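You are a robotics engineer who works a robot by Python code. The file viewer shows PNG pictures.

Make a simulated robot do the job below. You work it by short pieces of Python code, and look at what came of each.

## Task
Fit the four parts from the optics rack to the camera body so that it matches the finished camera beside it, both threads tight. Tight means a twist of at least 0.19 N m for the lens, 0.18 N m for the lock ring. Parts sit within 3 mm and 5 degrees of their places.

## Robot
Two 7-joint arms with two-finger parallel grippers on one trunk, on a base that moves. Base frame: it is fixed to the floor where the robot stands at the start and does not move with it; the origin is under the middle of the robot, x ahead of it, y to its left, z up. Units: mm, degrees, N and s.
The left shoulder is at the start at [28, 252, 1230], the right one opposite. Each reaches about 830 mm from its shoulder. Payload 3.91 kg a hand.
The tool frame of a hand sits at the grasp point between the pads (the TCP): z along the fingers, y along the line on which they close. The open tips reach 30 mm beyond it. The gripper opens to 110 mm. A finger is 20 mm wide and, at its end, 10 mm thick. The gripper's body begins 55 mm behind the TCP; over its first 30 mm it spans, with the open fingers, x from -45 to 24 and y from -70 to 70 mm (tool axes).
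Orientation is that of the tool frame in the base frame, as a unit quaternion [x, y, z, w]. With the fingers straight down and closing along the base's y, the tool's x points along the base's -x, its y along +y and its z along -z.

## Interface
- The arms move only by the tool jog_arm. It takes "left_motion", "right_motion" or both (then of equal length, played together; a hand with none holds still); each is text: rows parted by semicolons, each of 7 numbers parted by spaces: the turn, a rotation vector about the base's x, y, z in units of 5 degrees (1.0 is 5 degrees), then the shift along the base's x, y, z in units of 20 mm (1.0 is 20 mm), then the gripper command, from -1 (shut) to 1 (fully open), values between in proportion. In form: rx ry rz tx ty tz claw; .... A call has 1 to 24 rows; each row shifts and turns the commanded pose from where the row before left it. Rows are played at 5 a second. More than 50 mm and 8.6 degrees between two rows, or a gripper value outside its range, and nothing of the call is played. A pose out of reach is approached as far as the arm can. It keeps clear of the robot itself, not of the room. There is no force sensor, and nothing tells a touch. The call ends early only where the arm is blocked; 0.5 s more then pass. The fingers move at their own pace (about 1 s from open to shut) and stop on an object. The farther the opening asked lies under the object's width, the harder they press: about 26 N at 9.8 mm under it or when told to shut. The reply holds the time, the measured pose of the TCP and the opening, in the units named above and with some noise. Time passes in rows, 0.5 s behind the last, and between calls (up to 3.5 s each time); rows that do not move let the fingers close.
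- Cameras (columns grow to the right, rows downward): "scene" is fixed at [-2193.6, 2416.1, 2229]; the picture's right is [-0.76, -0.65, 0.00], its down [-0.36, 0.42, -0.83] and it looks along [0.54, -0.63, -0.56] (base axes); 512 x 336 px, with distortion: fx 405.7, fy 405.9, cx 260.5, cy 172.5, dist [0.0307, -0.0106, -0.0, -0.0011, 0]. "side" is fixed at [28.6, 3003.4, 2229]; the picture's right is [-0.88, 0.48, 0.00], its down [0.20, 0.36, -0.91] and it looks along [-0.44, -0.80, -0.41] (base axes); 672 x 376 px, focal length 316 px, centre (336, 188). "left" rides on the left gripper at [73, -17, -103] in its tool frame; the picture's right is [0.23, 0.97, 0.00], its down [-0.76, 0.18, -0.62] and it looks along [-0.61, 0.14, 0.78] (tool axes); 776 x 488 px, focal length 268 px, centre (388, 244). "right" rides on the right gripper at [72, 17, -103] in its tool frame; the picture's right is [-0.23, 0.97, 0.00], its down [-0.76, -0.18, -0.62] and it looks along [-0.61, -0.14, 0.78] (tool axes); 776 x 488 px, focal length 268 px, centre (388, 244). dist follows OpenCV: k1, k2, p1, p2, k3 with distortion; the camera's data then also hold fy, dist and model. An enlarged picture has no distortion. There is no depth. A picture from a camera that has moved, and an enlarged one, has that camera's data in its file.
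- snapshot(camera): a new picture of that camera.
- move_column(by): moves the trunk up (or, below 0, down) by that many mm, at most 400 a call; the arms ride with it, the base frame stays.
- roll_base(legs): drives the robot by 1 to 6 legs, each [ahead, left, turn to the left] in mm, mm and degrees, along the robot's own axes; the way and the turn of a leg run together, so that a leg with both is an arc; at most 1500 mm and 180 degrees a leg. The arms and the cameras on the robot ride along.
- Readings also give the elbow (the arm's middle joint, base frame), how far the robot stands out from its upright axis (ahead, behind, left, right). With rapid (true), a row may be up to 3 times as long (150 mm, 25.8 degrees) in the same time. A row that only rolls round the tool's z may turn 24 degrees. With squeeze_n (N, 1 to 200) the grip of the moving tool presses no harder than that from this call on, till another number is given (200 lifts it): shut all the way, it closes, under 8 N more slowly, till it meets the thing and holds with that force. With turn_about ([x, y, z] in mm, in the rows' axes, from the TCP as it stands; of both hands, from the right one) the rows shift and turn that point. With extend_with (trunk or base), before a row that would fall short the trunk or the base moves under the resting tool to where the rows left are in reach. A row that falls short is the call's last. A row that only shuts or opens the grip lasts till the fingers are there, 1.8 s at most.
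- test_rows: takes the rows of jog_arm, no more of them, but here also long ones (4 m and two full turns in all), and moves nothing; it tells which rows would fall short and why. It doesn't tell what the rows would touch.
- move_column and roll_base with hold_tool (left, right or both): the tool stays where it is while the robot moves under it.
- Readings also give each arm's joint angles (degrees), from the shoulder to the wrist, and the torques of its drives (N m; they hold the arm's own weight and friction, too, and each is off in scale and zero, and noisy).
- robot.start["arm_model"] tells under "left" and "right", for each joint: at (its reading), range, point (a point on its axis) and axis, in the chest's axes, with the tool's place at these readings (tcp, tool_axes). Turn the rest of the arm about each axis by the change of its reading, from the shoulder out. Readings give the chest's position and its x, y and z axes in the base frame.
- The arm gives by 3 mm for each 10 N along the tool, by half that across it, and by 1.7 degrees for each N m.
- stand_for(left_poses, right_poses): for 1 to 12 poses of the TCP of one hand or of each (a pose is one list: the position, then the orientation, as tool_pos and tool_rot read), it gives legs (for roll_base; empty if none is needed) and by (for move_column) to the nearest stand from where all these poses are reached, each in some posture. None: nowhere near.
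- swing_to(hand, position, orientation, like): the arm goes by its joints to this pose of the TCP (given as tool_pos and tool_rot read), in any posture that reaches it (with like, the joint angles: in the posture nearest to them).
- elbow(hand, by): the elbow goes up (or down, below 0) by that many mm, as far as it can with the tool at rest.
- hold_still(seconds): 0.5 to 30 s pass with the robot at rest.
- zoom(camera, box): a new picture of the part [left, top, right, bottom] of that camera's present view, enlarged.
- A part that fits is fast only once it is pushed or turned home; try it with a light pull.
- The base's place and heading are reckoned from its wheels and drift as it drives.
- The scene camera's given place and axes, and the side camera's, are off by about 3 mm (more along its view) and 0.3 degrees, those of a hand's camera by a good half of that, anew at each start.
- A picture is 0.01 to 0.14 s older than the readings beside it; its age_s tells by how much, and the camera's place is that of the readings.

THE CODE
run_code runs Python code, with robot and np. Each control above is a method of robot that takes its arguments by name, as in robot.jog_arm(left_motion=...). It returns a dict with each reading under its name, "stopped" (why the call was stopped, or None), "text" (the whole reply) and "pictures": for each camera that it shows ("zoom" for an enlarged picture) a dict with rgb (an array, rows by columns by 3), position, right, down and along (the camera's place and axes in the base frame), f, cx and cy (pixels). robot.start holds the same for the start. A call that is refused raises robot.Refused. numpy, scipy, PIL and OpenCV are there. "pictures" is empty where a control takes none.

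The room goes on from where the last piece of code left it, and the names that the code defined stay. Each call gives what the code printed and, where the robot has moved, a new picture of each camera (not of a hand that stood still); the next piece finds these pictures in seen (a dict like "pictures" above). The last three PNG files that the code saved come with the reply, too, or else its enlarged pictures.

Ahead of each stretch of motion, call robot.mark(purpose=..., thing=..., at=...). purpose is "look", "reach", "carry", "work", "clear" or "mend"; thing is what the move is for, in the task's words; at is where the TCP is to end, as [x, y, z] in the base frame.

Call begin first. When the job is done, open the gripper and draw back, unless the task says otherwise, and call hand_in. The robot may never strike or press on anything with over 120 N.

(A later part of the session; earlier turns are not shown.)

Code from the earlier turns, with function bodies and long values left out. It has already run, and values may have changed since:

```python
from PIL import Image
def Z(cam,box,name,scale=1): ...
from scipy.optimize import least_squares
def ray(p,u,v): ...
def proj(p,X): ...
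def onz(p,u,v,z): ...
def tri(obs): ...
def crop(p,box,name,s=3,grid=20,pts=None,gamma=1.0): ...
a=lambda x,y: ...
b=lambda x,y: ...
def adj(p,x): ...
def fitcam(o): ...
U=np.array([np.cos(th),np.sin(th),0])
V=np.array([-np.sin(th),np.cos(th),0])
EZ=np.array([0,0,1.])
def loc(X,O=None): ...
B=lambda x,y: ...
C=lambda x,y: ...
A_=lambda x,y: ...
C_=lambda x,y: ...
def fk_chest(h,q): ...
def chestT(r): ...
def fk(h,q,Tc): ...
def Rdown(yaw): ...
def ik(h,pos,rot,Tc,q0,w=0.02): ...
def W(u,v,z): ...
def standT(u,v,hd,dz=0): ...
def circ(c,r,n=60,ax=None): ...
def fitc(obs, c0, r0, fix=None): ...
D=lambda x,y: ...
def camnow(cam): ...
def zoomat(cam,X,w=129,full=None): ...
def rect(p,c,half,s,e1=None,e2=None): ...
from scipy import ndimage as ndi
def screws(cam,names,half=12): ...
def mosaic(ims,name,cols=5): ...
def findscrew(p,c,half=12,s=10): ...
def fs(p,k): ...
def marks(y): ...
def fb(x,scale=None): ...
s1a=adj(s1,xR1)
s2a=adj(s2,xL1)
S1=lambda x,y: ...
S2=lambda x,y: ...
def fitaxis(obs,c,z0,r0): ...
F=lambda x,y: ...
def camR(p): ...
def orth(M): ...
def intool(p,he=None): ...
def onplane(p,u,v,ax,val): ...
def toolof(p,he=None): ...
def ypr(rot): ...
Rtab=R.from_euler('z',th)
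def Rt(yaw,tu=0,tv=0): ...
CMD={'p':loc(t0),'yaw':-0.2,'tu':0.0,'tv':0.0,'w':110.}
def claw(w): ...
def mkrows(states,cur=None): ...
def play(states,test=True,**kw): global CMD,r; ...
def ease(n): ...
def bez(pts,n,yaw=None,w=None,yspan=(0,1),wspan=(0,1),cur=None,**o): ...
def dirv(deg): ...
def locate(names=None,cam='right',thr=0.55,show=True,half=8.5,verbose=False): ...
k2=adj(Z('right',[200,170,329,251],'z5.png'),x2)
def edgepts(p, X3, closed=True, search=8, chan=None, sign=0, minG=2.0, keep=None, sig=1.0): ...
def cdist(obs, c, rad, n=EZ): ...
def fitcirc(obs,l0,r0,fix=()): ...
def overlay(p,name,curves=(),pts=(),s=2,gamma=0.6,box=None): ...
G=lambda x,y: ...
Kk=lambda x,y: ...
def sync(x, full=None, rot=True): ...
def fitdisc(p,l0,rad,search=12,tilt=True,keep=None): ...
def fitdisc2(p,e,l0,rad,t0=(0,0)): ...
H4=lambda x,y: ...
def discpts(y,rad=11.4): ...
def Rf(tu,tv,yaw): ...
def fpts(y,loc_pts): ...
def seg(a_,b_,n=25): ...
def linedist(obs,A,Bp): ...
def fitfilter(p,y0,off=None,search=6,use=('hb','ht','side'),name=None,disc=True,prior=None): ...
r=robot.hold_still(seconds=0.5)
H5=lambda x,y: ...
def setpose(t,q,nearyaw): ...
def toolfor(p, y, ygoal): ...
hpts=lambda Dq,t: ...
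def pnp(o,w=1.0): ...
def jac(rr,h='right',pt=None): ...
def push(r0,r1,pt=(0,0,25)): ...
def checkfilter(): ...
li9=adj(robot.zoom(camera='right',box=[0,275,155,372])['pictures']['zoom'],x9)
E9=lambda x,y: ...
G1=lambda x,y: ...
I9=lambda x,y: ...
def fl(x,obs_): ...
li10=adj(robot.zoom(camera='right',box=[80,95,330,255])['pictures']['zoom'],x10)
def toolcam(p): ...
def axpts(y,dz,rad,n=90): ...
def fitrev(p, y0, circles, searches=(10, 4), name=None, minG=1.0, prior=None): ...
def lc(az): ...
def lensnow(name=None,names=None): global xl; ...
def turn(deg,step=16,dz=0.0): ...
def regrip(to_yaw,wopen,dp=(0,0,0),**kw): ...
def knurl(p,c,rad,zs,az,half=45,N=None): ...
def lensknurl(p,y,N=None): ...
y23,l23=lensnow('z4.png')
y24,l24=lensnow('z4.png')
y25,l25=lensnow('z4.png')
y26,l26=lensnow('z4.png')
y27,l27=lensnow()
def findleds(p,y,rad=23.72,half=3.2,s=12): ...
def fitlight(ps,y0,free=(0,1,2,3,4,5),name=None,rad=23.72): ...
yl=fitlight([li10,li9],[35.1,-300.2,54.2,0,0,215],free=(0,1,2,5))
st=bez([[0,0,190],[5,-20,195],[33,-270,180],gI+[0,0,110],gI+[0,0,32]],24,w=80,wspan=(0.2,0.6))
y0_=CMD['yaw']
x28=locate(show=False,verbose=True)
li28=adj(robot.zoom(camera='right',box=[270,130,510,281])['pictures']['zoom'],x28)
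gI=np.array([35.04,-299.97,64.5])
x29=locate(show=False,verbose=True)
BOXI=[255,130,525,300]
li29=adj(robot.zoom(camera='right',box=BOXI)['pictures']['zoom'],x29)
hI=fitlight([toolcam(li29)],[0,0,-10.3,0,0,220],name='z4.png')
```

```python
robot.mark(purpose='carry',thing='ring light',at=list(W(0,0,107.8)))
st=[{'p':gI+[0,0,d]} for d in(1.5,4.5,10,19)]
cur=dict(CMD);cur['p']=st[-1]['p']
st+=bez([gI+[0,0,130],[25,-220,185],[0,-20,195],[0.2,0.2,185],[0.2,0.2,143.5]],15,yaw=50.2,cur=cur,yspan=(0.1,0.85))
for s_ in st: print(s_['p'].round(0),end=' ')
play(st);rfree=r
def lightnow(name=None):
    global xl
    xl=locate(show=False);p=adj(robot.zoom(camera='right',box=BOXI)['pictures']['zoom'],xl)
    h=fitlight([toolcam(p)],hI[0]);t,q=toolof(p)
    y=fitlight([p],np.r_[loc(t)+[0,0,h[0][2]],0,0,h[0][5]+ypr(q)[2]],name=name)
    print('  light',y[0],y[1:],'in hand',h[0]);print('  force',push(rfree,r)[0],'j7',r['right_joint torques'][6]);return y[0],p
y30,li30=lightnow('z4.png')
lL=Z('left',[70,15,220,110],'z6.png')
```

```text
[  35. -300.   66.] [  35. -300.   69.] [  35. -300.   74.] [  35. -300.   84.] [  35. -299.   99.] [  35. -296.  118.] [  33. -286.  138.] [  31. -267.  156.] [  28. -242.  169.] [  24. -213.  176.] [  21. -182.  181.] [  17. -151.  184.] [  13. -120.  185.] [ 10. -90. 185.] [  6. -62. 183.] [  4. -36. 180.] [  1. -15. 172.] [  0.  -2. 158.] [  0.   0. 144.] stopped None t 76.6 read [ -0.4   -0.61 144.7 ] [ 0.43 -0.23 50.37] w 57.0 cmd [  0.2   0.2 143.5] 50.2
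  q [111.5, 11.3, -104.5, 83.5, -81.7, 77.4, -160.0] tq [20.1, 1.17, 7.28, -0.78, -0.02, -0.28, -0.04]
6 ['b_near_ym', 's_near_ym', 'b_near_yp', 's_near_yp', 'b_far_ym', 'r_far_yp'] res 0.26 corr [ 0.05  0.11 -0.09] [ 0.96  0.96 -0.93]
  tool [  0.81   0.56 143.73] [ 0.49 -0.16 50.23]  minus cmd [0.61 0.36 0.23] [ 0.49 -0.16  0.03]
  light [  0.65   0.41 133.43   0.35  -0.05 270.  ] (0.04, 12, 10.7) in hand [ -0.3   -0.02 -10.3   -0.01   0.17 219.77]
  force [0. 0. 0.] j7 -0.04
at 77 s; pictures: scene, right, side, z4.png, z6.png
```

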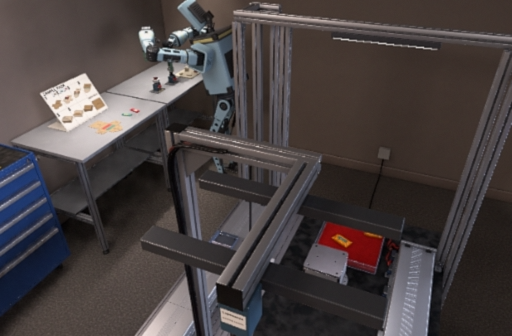

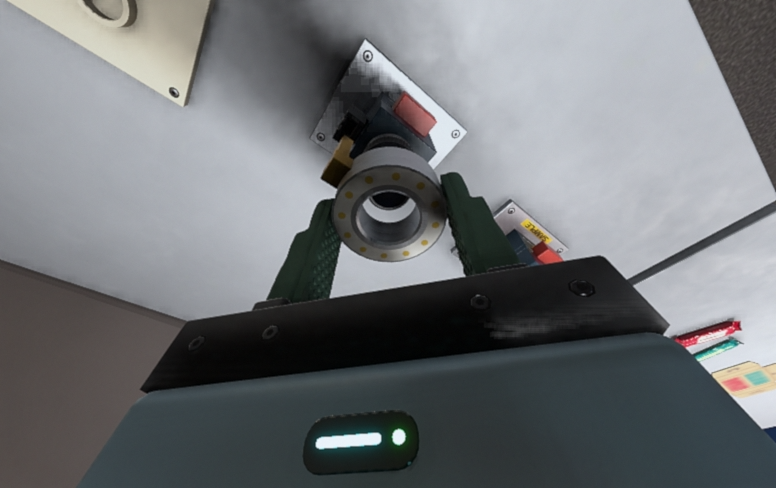

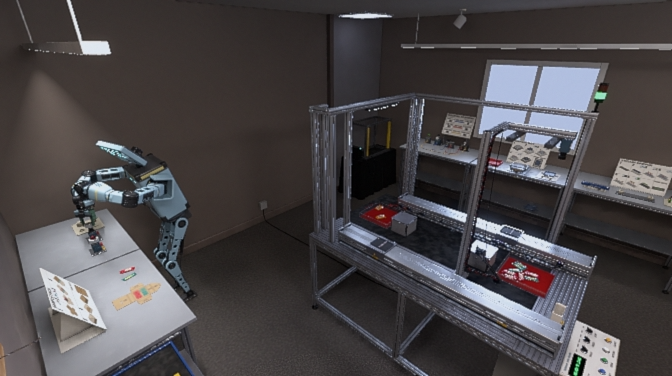

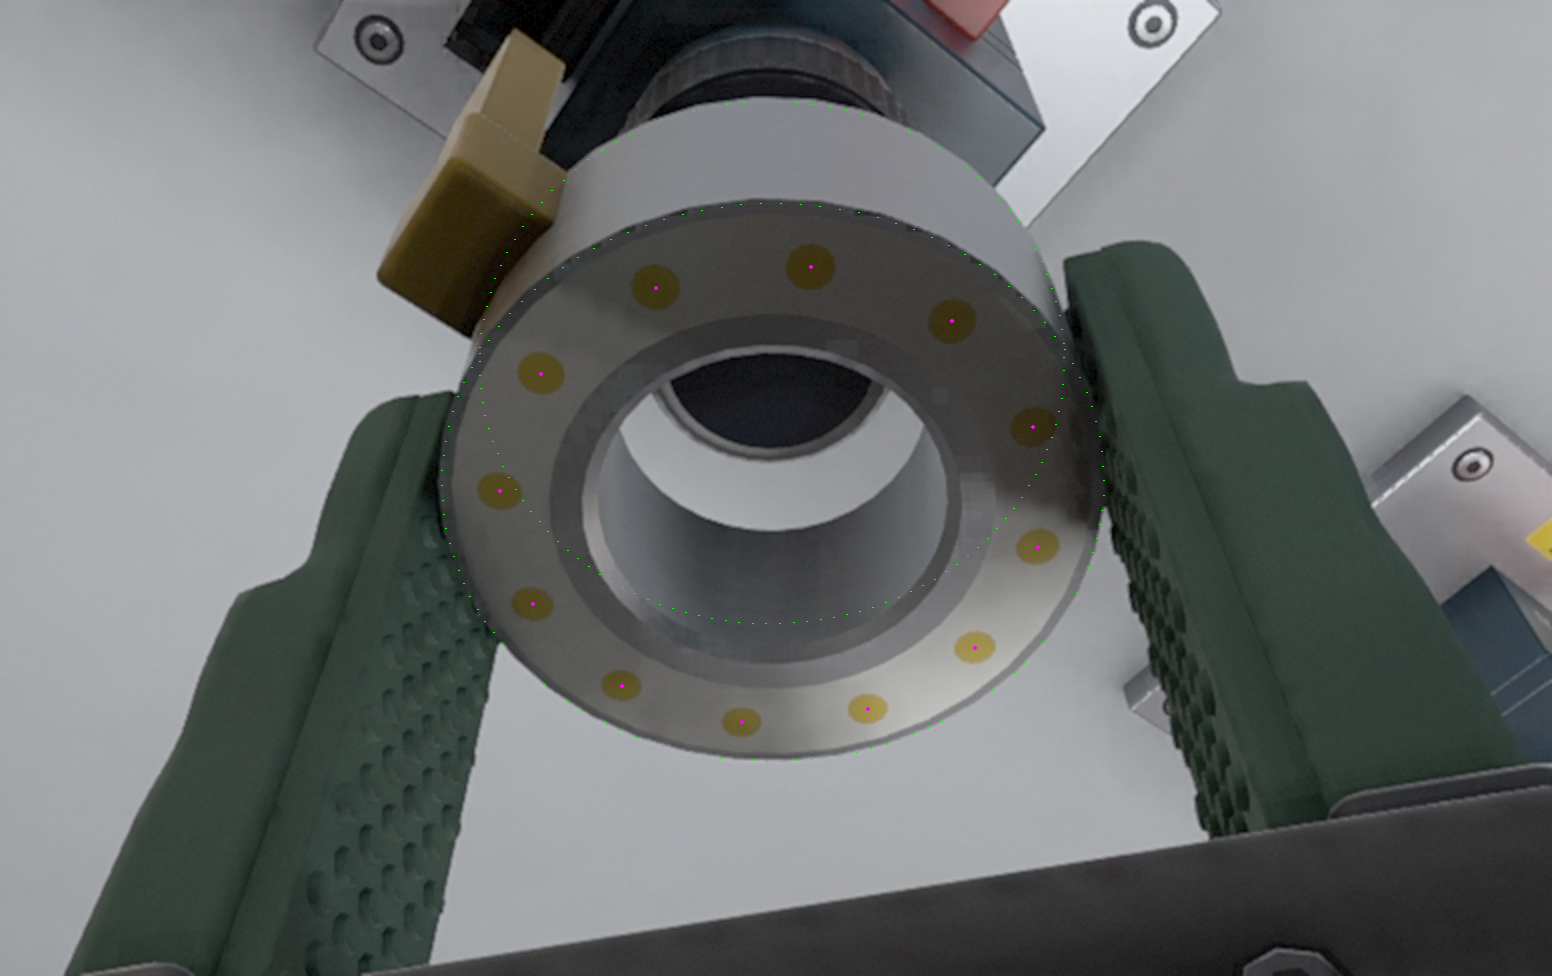

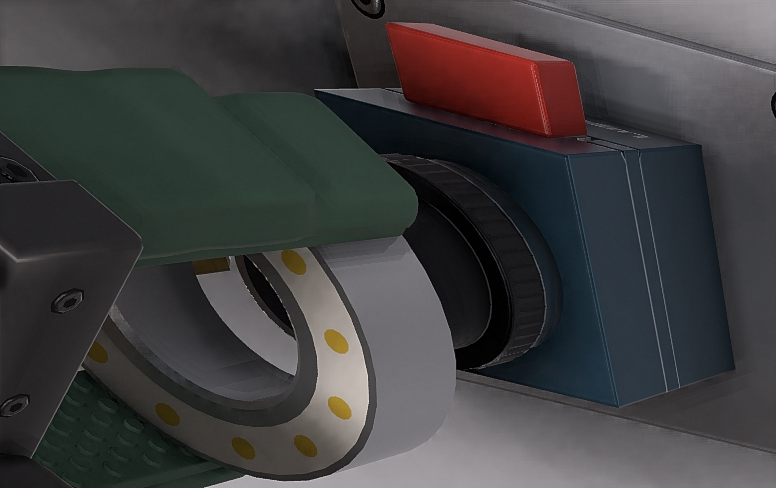

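```python
p0=CMD['p']+[-0.8,-0.45,0]
play([{'p':np.r_[p0[:2],z],'tu':-0.25} for z in(141,137.5,134,131,128.5,126,123,120.3)])
y31,li31=lightnow('z4.png')
pg=adj(robot.zoom(camera='right',box=[285,105,414,186])['pictures']['zoom'],xl);crop(pg,(0,0,776,488),'z5.png',2,gamma=0.4,grid=50)
```

```text
stopped None t 78.5 read [ -1.44  -0.92 121.5 ] [ 0.02 -0.47 50.37] w 57.0 cmd [ -0.6   -0.25 120.3 ] 50.2
  q [109.5, 10.8, -105.8, 83.1, -83.7, 75.8, -159.6] tq [20.09, 0.45, 7.18, -0.57, -0.05, -0.26, -0.03]
5 ['b_near_ym', 's_near_ym', 'b_near_yp', 'b_far_ym', 'r_far_yp'] res 0.05 corr [-0.04  0.11 -0.08] [ 1.71  0.19 -0.85]
  tool [  0.44   0.08 120.57] [ 0.07 -0.36 50.25]  minus cmd [1.04 0.33 0.27] [ 0.32 -0.36  0.05]
  light [  0.31  -0.15 110.27  -0.07  -0.26 270.02] (0.03, 12, 10.6) in hand [ -0.3   -0.02 -10.31  -0.01   0.15 219.77]
  force [-0.07  0.05 -0.26] j7 -0.03
at 79 s; pictures: scene, right, side, z4.png, z5.png
```

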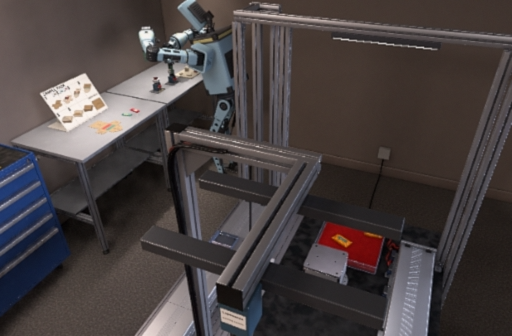

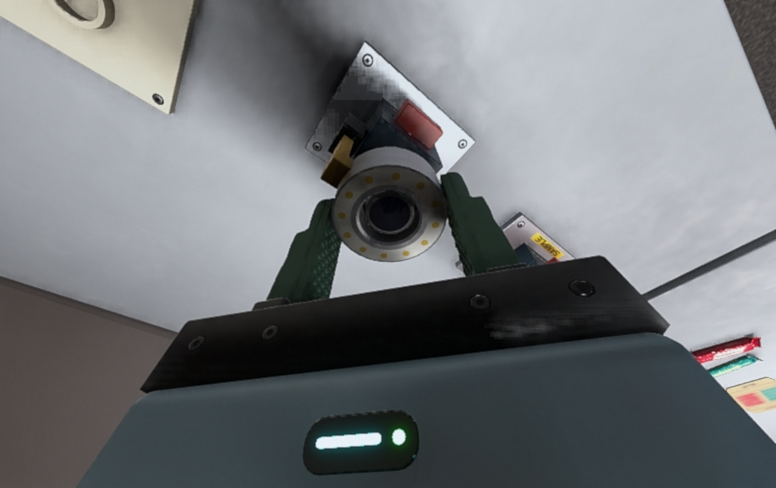

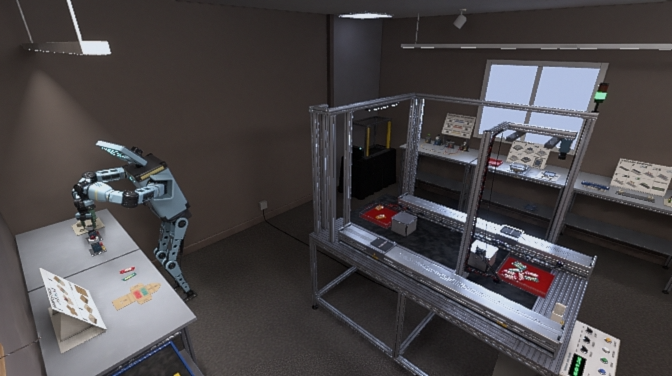

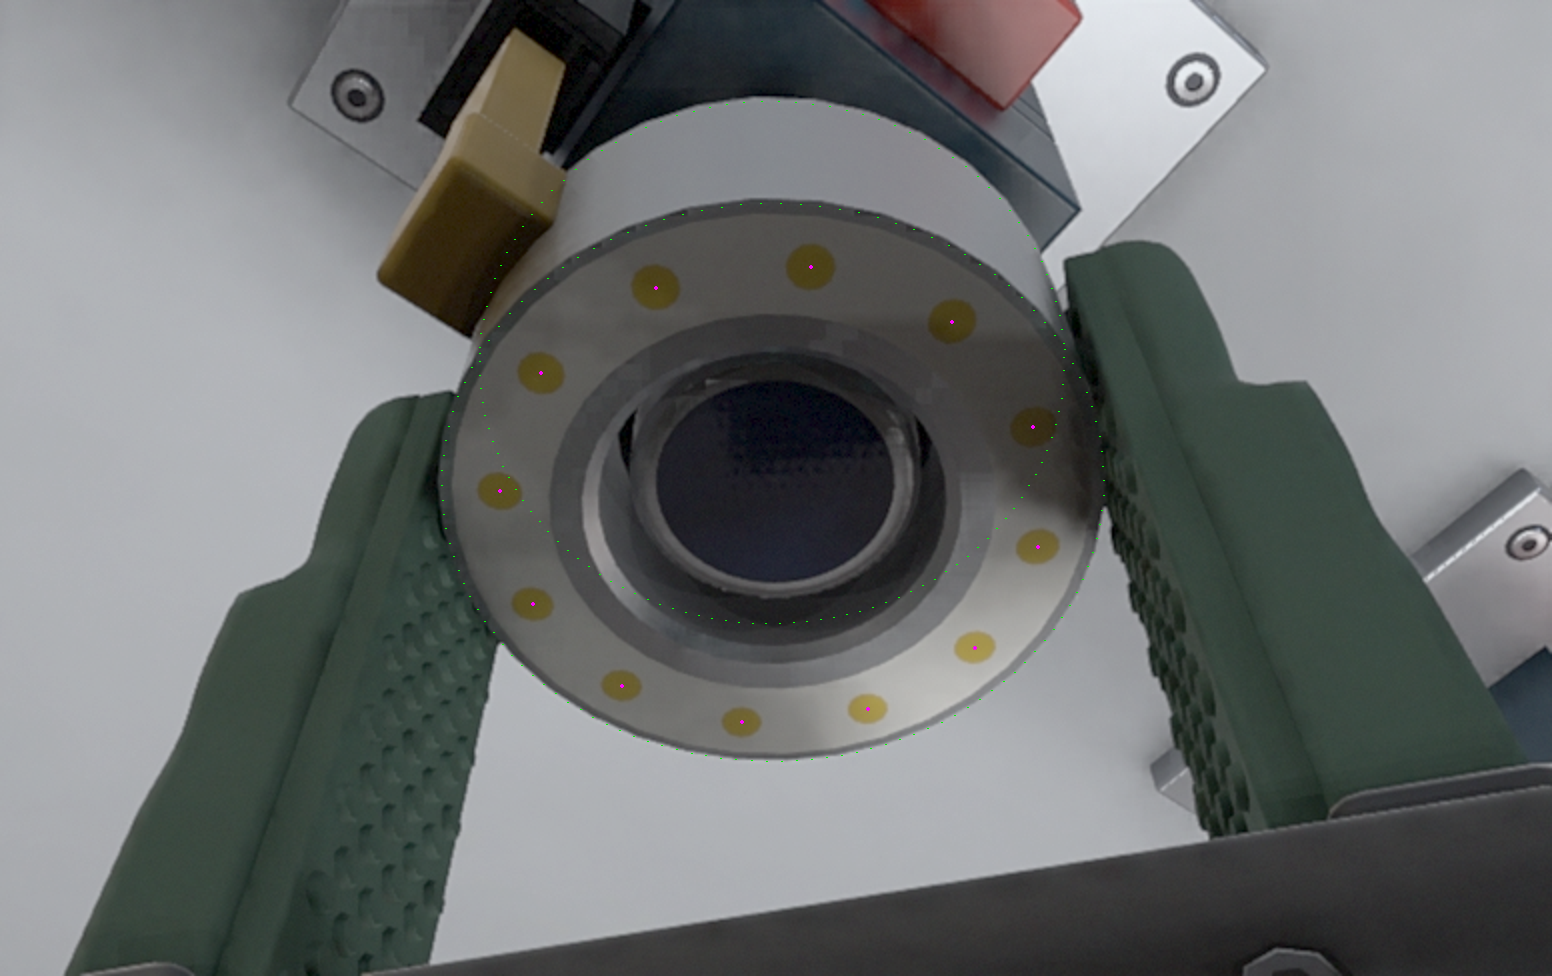

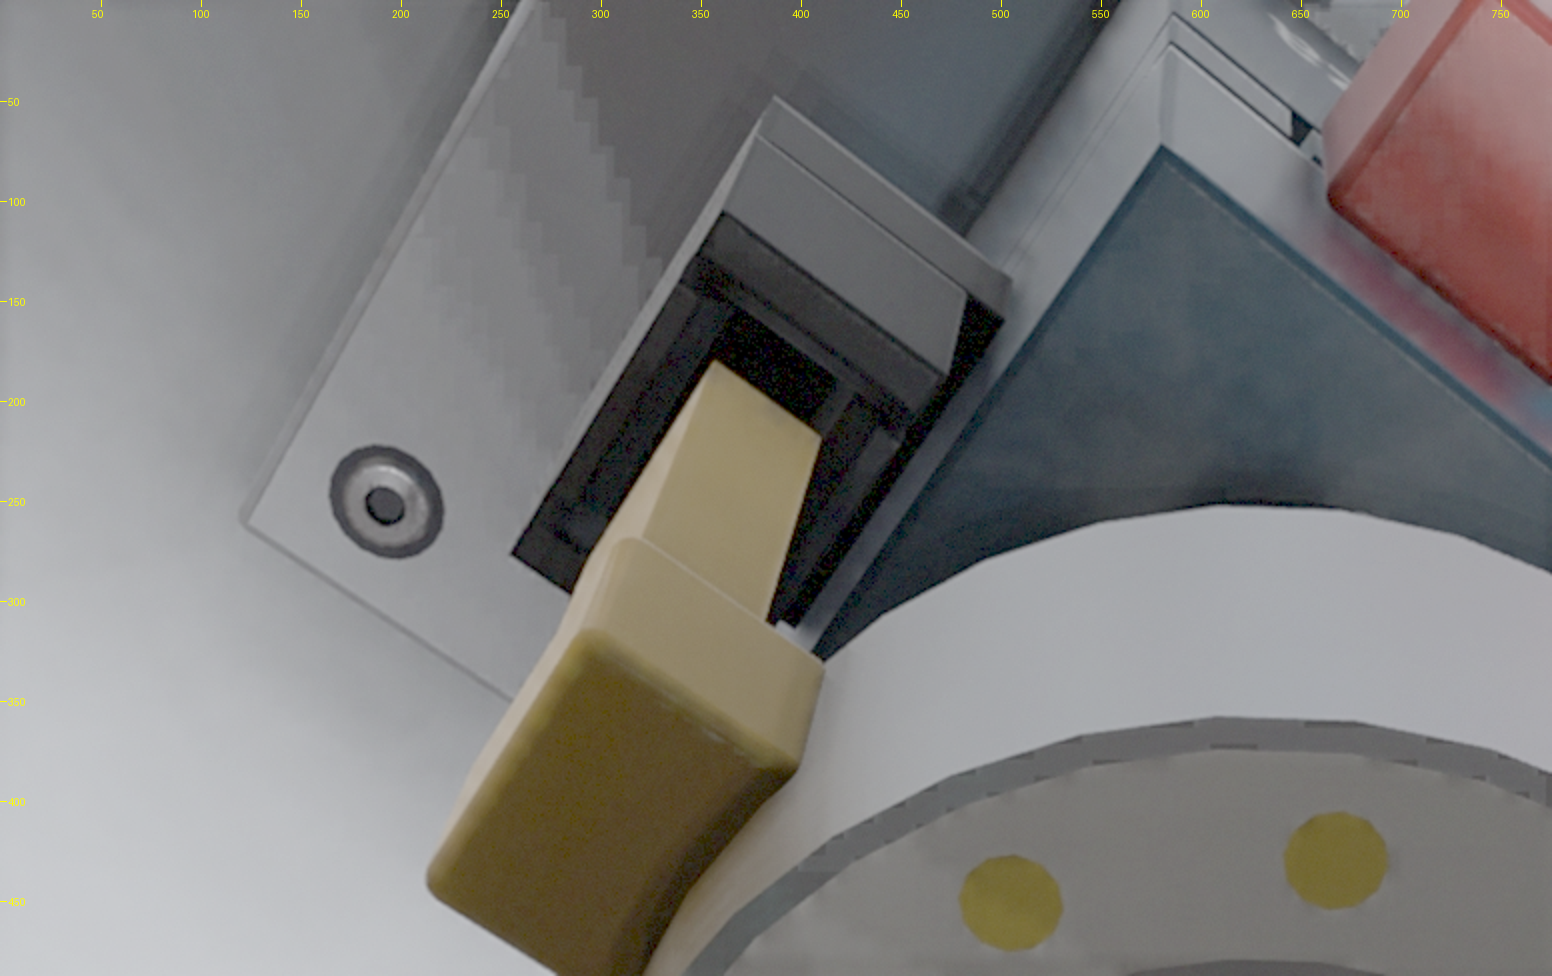

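```python
rfree=r;p0=CMD['p']+[-0.4,0.1,0]
play([{'p':np.r_[p0[:2],z],'tv':0.1} for z in(118.5,116.5,114,111.5,109.3,107.5,106,105.2)])
y32,li32=lightnow()
pg=adj(robot.zoom(camera='right',box=[275,105,404,186])['pictures']['zoom'],xl);crop(pg,(0,0,776,488),'z5.png',2,gamma=0.4,grid=50)
```

```text
stopped None t 80.3 read [ -0.76  -0.08 108.8 ] [ 0.03 -0.11 50.47] w 57.0 cmd [ -1.    -0.15 105.2 ] 50.2
  q [108.1, 10.5, -106.3, 82.2, -84.4, 75.0, -160.0] tq [16.92, 1.65, 5.24, -0.34, -0.38, -0.27, 0.01]
5 ['b_near_ym', 's_near_ym', 'b_near_yp', 'b_far_ym', 'r_far_yp'] res 0.12 corr [ 0.03  0.02 -0.05] [ 2.01  0.38 -1.99]
  tool [  0.03   0.42 107.52] [ 0.08 -0.05 50.31]  minus cmd [1.03 0.57 2.32] [ 0.33 -0.15  0.11]
  light [ -0.14   0.2   97.19  -0.04   0.05 270.09] (0.05, 12, 10.7) in hand [ -0.3   -0.01 -10.31  -0.02   0.16 219.76]
  force [ 1.31 -0.46 -6.7 ] j7 0.01
at 80 s; pictures: scene, right, side, z5.png
```

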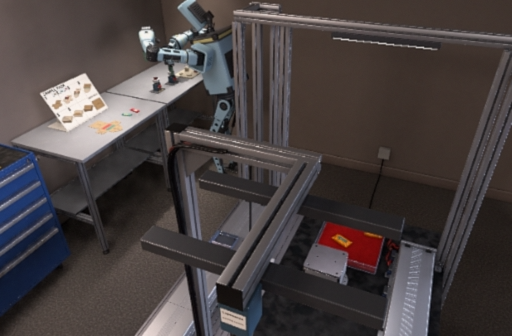

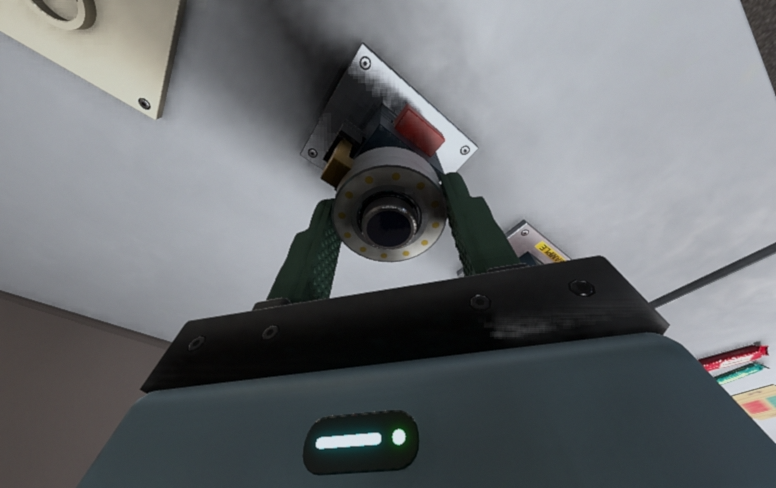

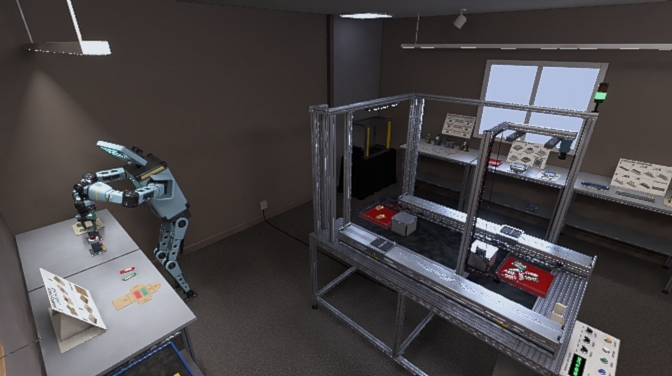

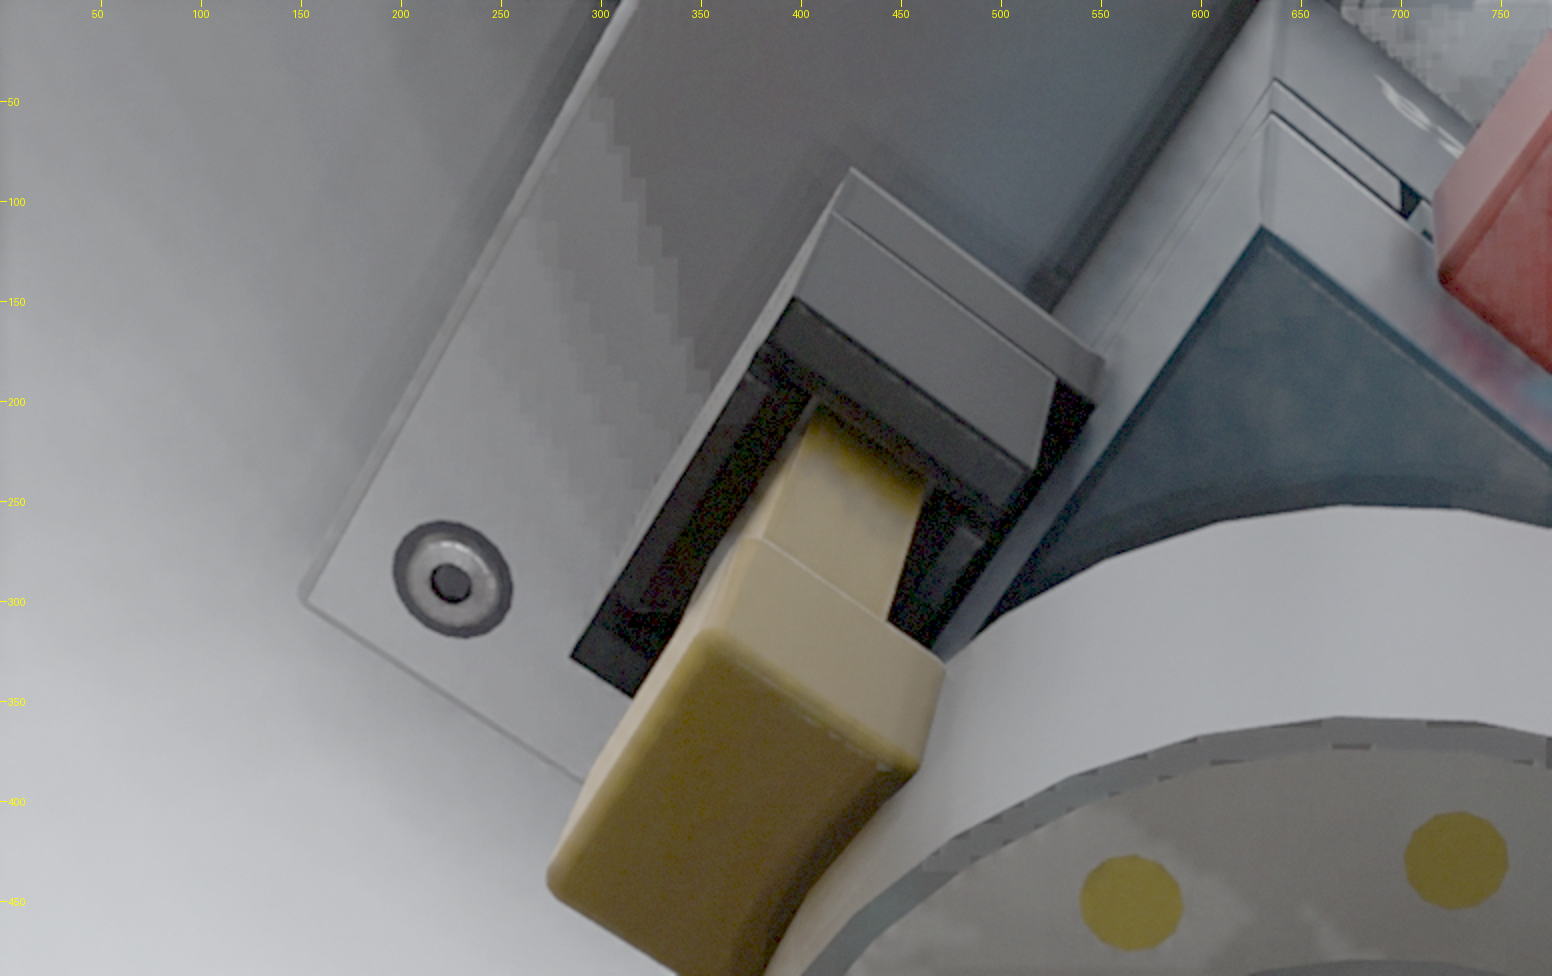

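```python
robot.mark(purpose='clear',thing='ring light',at=list(W(0,0,150)))
play([{'p':CMD['p']+[0,0,1.7]},{'w':76}])
gR=np.array([-60.0,-305.1,31.7])
robot.mark(purpose='reach',thing='lock ring',at=list(W(*gR)))
st=bez([[-1,0,190],[-5,-20,195],[-55,-280,170],gR+[0,0,100],gR+[0,0,26]],16,yaw=30,w=58,wspan=(0.3,0.7),yspan=(0.2,0.8),tu=0,tv=0)
for s_ in st: print(s_['p'].round(0),end=' ')
play(st)
x33=locate(show=False,verbose=True)
k33=adj(robot.zoom(camera='right',box=[310,125,470,226])['pictures']['zoom'],x33)
overlay(k33,'z4.png',[circ(W(-60,-305.1,10),18,120),circ(W(-60,-305.1,10),14,120),circ(W(-60,-305.1,0),18,120)])
```

```text
stopped None t 81.1 read [ -0.19  -1.3  107.4 ] [ 0.03 -0.11 50.47] w 75.7 cmd [ -1.    -0.15 106.9 ] 50.2
  q [108.1, 10.7, -106.3, 82.4, -84.5, 74.9, -159.9] tq [20.05, 0.31, 7.11, -0.52, 0.11, -0.12, -0.02]
[ -1.  -1. 122.] [ -2.  -4. 141.] [ -4. -17. 160.] [ -9. -40. 170.] [-14. -67. 175.] [-20. -97. 175.] [ -26. -127.  173.] [ -32. -159.  168.] [ -38. -189.  162.] [ -43. -219.  153.] [ -49. -247.  143.] [ -53. -271.  129.] [ -57. -290.  112.] [ -59. -301.   92.] [ -60. -304.   73.] [ -60. -305.   58.] stopped None t 84.6 read [ -59.24 -306.7    58.  ] [-0.23 -0.03 30.45] w 58.1 cmd [ -60.  -305.1   57.7] 30.0
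  q [109.1, 58.1, -116.2, 108.5, -95.1, 68.2, -159.5] tq [14.44, -0.14, 6.83, 1.25, -0.03, -0.26, 0.03]
r_near_ym 1.68 [-0.23  0.22  0.  ]
b_near_yp 0.78 [-0.75  0.76  0.  ]
r_near_yp 1.42 [-0.51  0.71  0.  ]
s_far_ym 0.05 [-2.65 -3.4   0.  ]
r_far_ym 0.11 [-1.06 -3.4   0.  ]
3 ['r_near_ym', 'b_near_yp', 'r_near_yp'] res 0.03 corr [ 0.06 -0.05 -0.07] [ 0.32 -0.32 -0.52]
  tool [ -59.62 -304.9    57.61] [-0.12 -0.06 30.21]  minus cmd [ 0.38  0.2  -0.09] [-0.12 -0.06  0.21]
at 85 s; pictures: scene, right, side, z4.png
```

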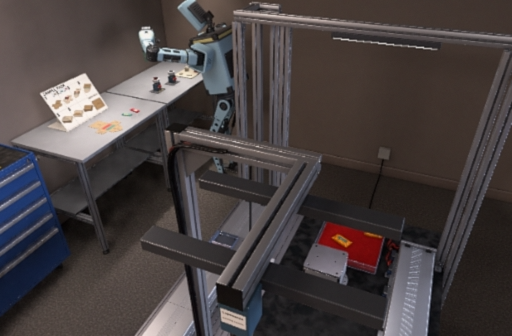

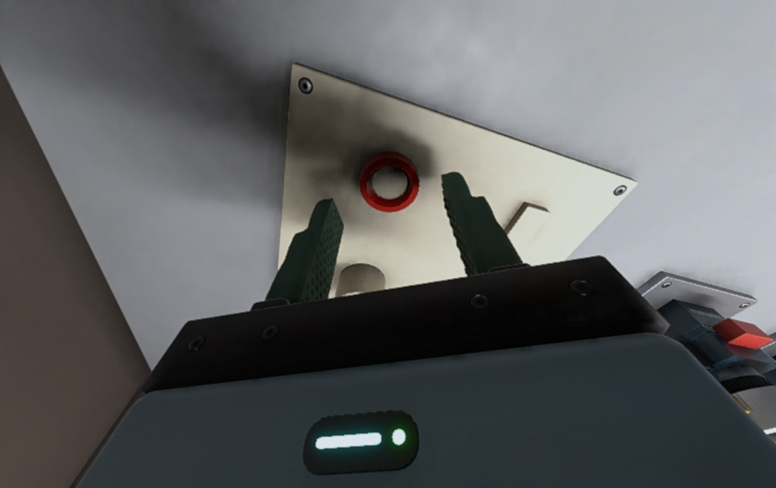

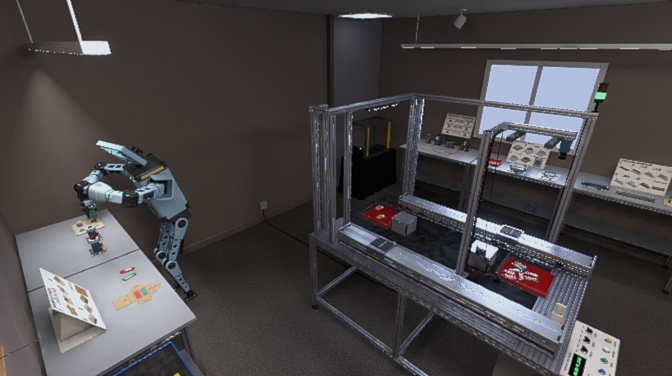

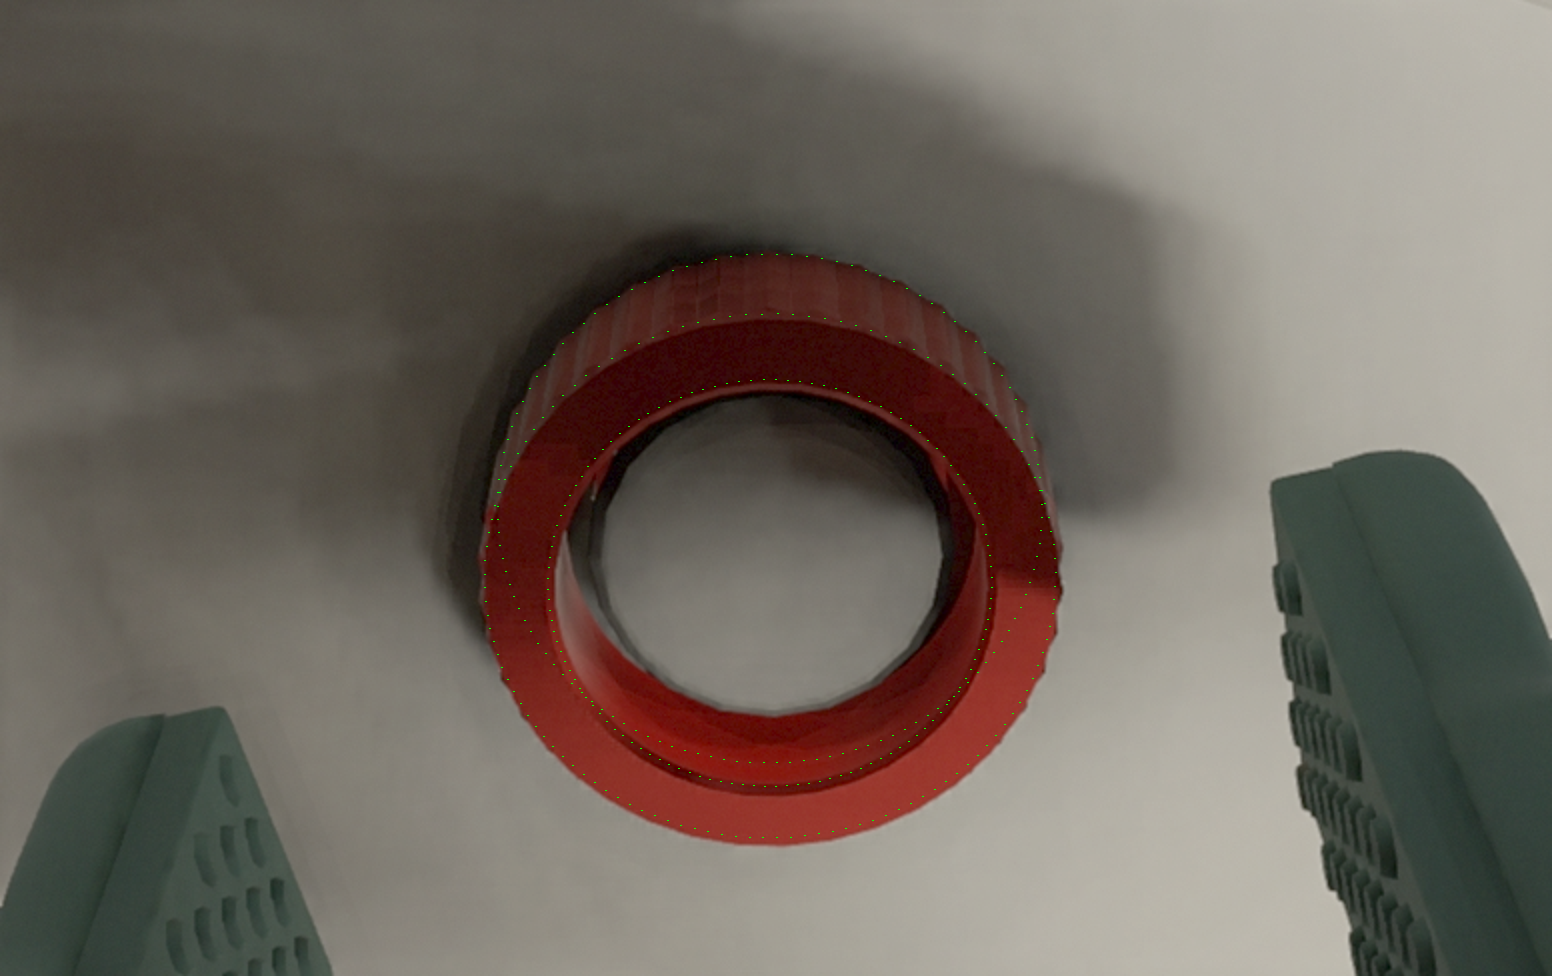

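```python
def arc(az,half): return lambda i,q:abs((i*4-az+180)%360-180)<=half
c_=[-59.9,-305.05,10.8]
azk=lambda p:np.degrees(np.arctan2(*(loc(p['position'])-c_)[1::-1]))
eo=sum([edgepts(p,circ(W(*c_),18.05,90),search=4,keep=arc(azk(p)+180,80)) for p in(k33,k2)],[])+edgepts(k33,circ(W(*c_),18.05,90),search=4,keep=arc(azk(k33),60))
yo=fitcirc(eo,c_,18);print('top outer',yo)
ei=sum([edgepts(p,circ(W(*yo[0][:3]),14.1,90),search=3,keep=arc(azk(p)+180,75)) for p in(k33,k2)],[])
print('top inner',fitcirc(ei,yo[0][:3],14,fix=(0,1,2)))
eb=sum([edgepts(p,circ(W(yo[0][0],yo[0][1],0),18.05,90),search=4,keep=arc(azk(p),50)) for p in(k33,k2)],[])
print('bottom',fitcirc(eb,[yo[0][0],yo[0][1],0],yo[0][3],fix=(0,1,3)))
overlay(k33,'z4.png',[],[o for o in eo+ei+eb if o[0] is k33])
sync(x33,rot=False);gR=np.array([yo[0][0],yo[0][1],31.7])
play(bez([gR+[0,0,12],gR],4,w=48)+[{},{'w':0}])
x34=locate(show=False,verbose=True)
BOXR=[310,150,470,251]
k34=adj(robot.zoom(camera='right',box=BOXR)['pictures']['zoom'],x34);crop(k34,(0,0,776,488),'z5.png',2,gamma=0.6,grid=50)
```

```text
top outer (array([ -59.95, -304.96,   10.73,   18.07]), 0.027, 110)
top inner (array([ -59.95, -304.96,   10.73,   14.21]), 0.019, 66)
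bottom (array([ -59.95, -304.96,   -0.18,   18.07]), 0.028, 49)
CMD {'p': array([ -59.62, -304.9 ,   57.61]), 'yaw': np.float64(30.0), 'tu': np.float64(0.0), 'tv': np.float64(0.0), 'w': np.float64(58.0)}
stopped None t 86.4 read [ -60.45 -306.22   32.8 ] [-0.07 -0.35 30.24] w 35.3 cmd [ -59.95 -304.96   31.7 ] 30.0
  q [105.9, 57.2, -116.7, 107.1, -97.6, 65.2, -159.0] tq [14.83, -0.18, 6.82, 0.92, 0.11, -0.12, -0.03]
r_near_ym 1.65 [ 0.04 -0.28  0.  ]
r_near_yp 1.38 [-0.63  0.61  0.  ]
2 ['r_near_ym', 'r_near_yp'] res 0.0 corr [ 0.03  0.01 -0.18] [ 0.19  0.21 -0.66]
  tool [ -60.08 -304.82   32.37] [-0.13 -0.47 30.23]  minus cmd [-0.13  0.14  0.67] [-0.13 -0.47  0.23]
at 86 s; pictures: scene, right, side, z4.png, z5.png
```

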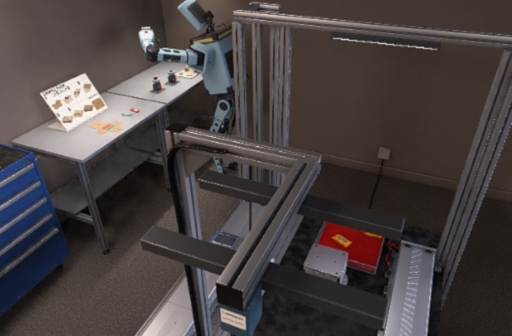

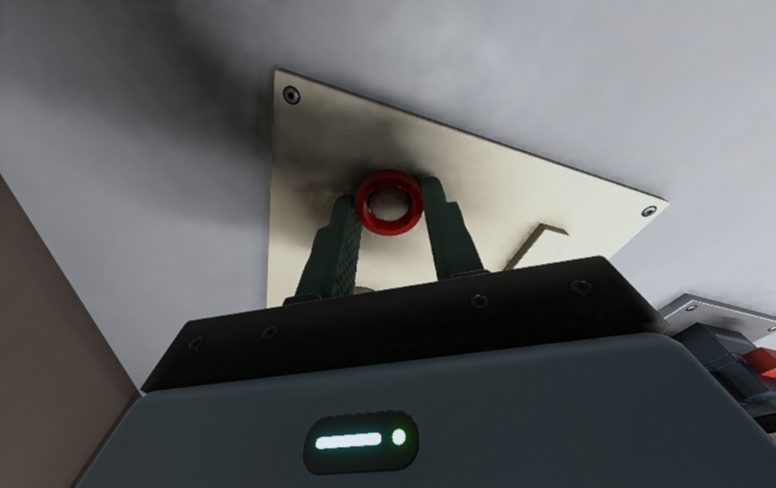

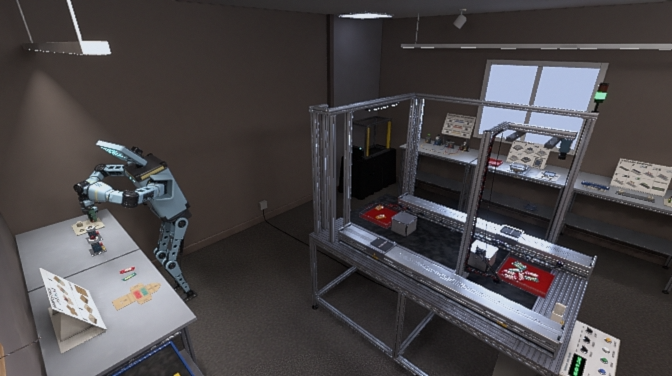

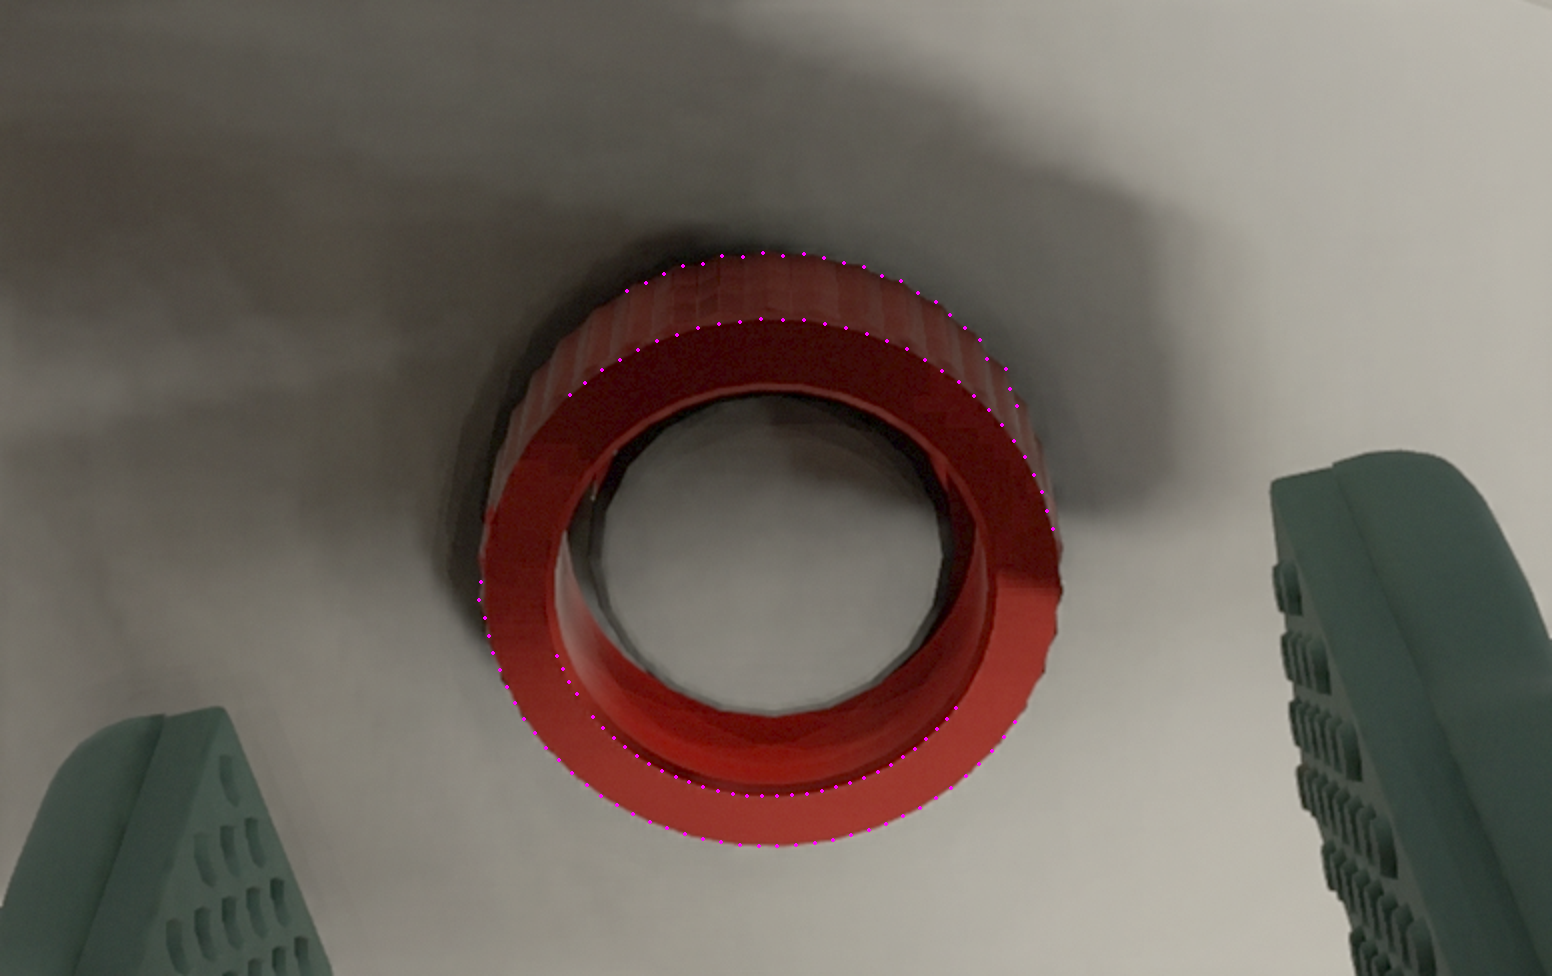

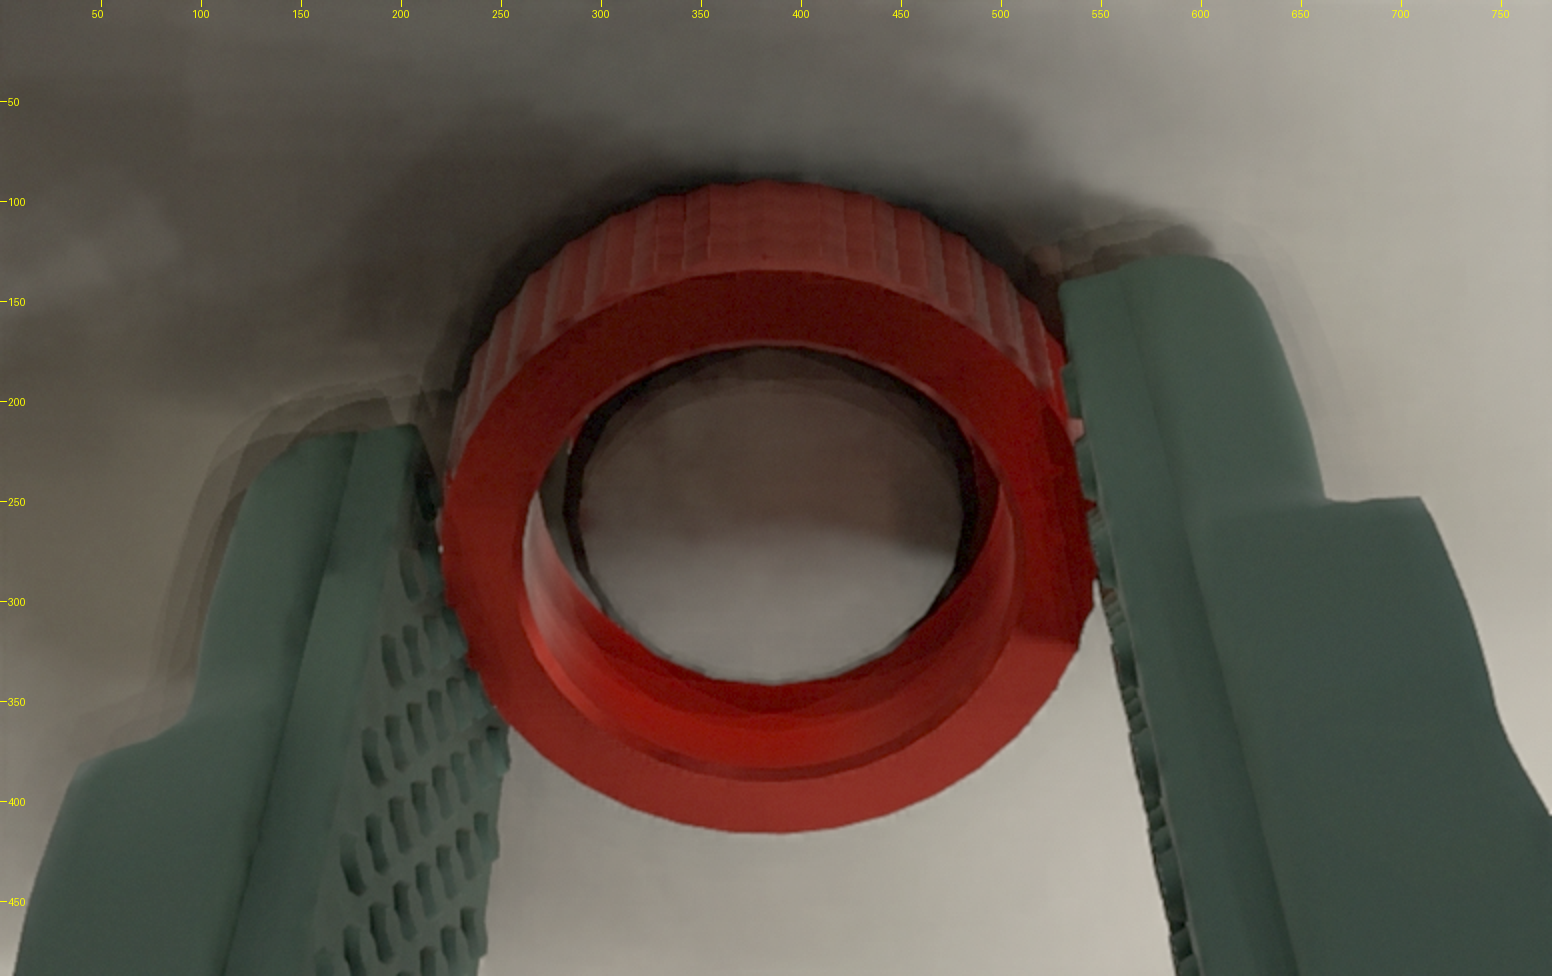

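```python
RC=[(0,18.07,(120,240)),(0,18.07,(-55,55)),(0,14.21,(110,250)),(-10.9,18.07,(-45,45))]
def rc(az): return [(a_,b_,(az+c_[0],az+c_[1])) for a_,b_,c_ in RC]
hR=fitrev(toolcam(k34),[0.1,0,-21.6,0,0.4],rc(167),searches=(5,3));print('in hand',hR)
robot.mark(purpose='carry',thing='lock ring',at=list(W(0,0,130)))
st=[{'p':gR+[0,0,d]} for d in(1.5,4.5,10,19)]
cur=dict(CMD);cur['p']=st[-1]['p']
st+=bez([gR+[0,0,130],[-45,-220,180],[-3,-20,190],[-0.6,-0.2,180],[-0.6,-0.2,141.5]],15,yaw=52,cur=cur,yspan=(0.3,0.85))
for s_ in st: print(s_['p'].round(0),end=' ')
play(st);rfree=r
def ringnow(name=None,names=None):
    global xl
    xl=locate(names,show=False);p=adj(robot.zoom(camera='right',box=BOXR)['pictures']['zoom'],xl)
    h=fitrev(toolcam(p),hR[0],rc(167),searches=(9,4,3),name=name)
    t,q=toolof(p);M=q*Rt(0).inv()
    c=loc(t+M.apply(W(*h[0][:3])-W(0,0,0)));n=Rtab.inv().apply(M.apply(Rf(h[0][3],h[0][4],0).apply(EZ)))
    y=np.r_[c,np.degrees(-n[1]),np.degrees(n[0])]
    print('  ring',y,'gap to light',round(y[2]-10.9-97.1,2),'in hand',h);print('  force',push(rfree,r)[0],'j7',r['right_joint torques'][6]);return y,p
y35,k35=ringnow('z4.png')
```

```text
in hand (array([ -0.2 ,  -0.04, -21.16,   0.2 ,   0.47]), 0.02, [30, 28, 35, 23])
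[ -60. -305.   33.] [ -60. -305.   36.] [ -60. -305.   42.] [ -60. -305.   51.] [ -60. -304.   66.] [ -59. -301.   86.] [ -57. -291.  108.] [ -54. -273.  128.] [ -49. -249.  145.] [ -44. -221.  157.] [ -38. -190.  166.] [ -32. -159.  172.] [ -25. -127.  176.] [-19. -96. 177.] [-13. -67. 178.] [ -8. -41. 175.] [ -4. -18. 169.] [ -1.  -3. 157.] [ -1.  -0. 142.] stopped None t 90.7 read [ -0.97  -1.79 141.8 ] [-0.01 -0.36 52.28] w 35.3 cmd [ -0.6  -0.2 141.5] 52.0
  q [110.9, 11.2, -104.8, 83.5, -82.2, 77.3, -161.9] tq [20.19, 0.54, 7.21, -0.4, 0.06, -0.22, 0.02]
5 ['b_near_ym', 's_near_ym', 'b_near_yp', 'b_far_ym', 'r_far_yp'] res 0.08 corr [-0.12  0.05 -0.15] [ 2.35  0.82 -3.22]
  tool [ -0.4   -0.6  140.72] [ 0.04 -0.21 52.29]  minus cmd [ 0.2  -0.4  -0.78] [ 0.04 -0.21  0.29]
  ring [ -0.48  -0.81 119.69  -0.37   0.39] gap to light 11.69 in hand (array([ -0.27,  -0.01, -21.03,   0.22,   0.69]), 0.02, [30, 27, 35, 22])
  force [0. 0. 0.] j7 0.02
at 91 s; pictures: scene, right, side, z4.png
```

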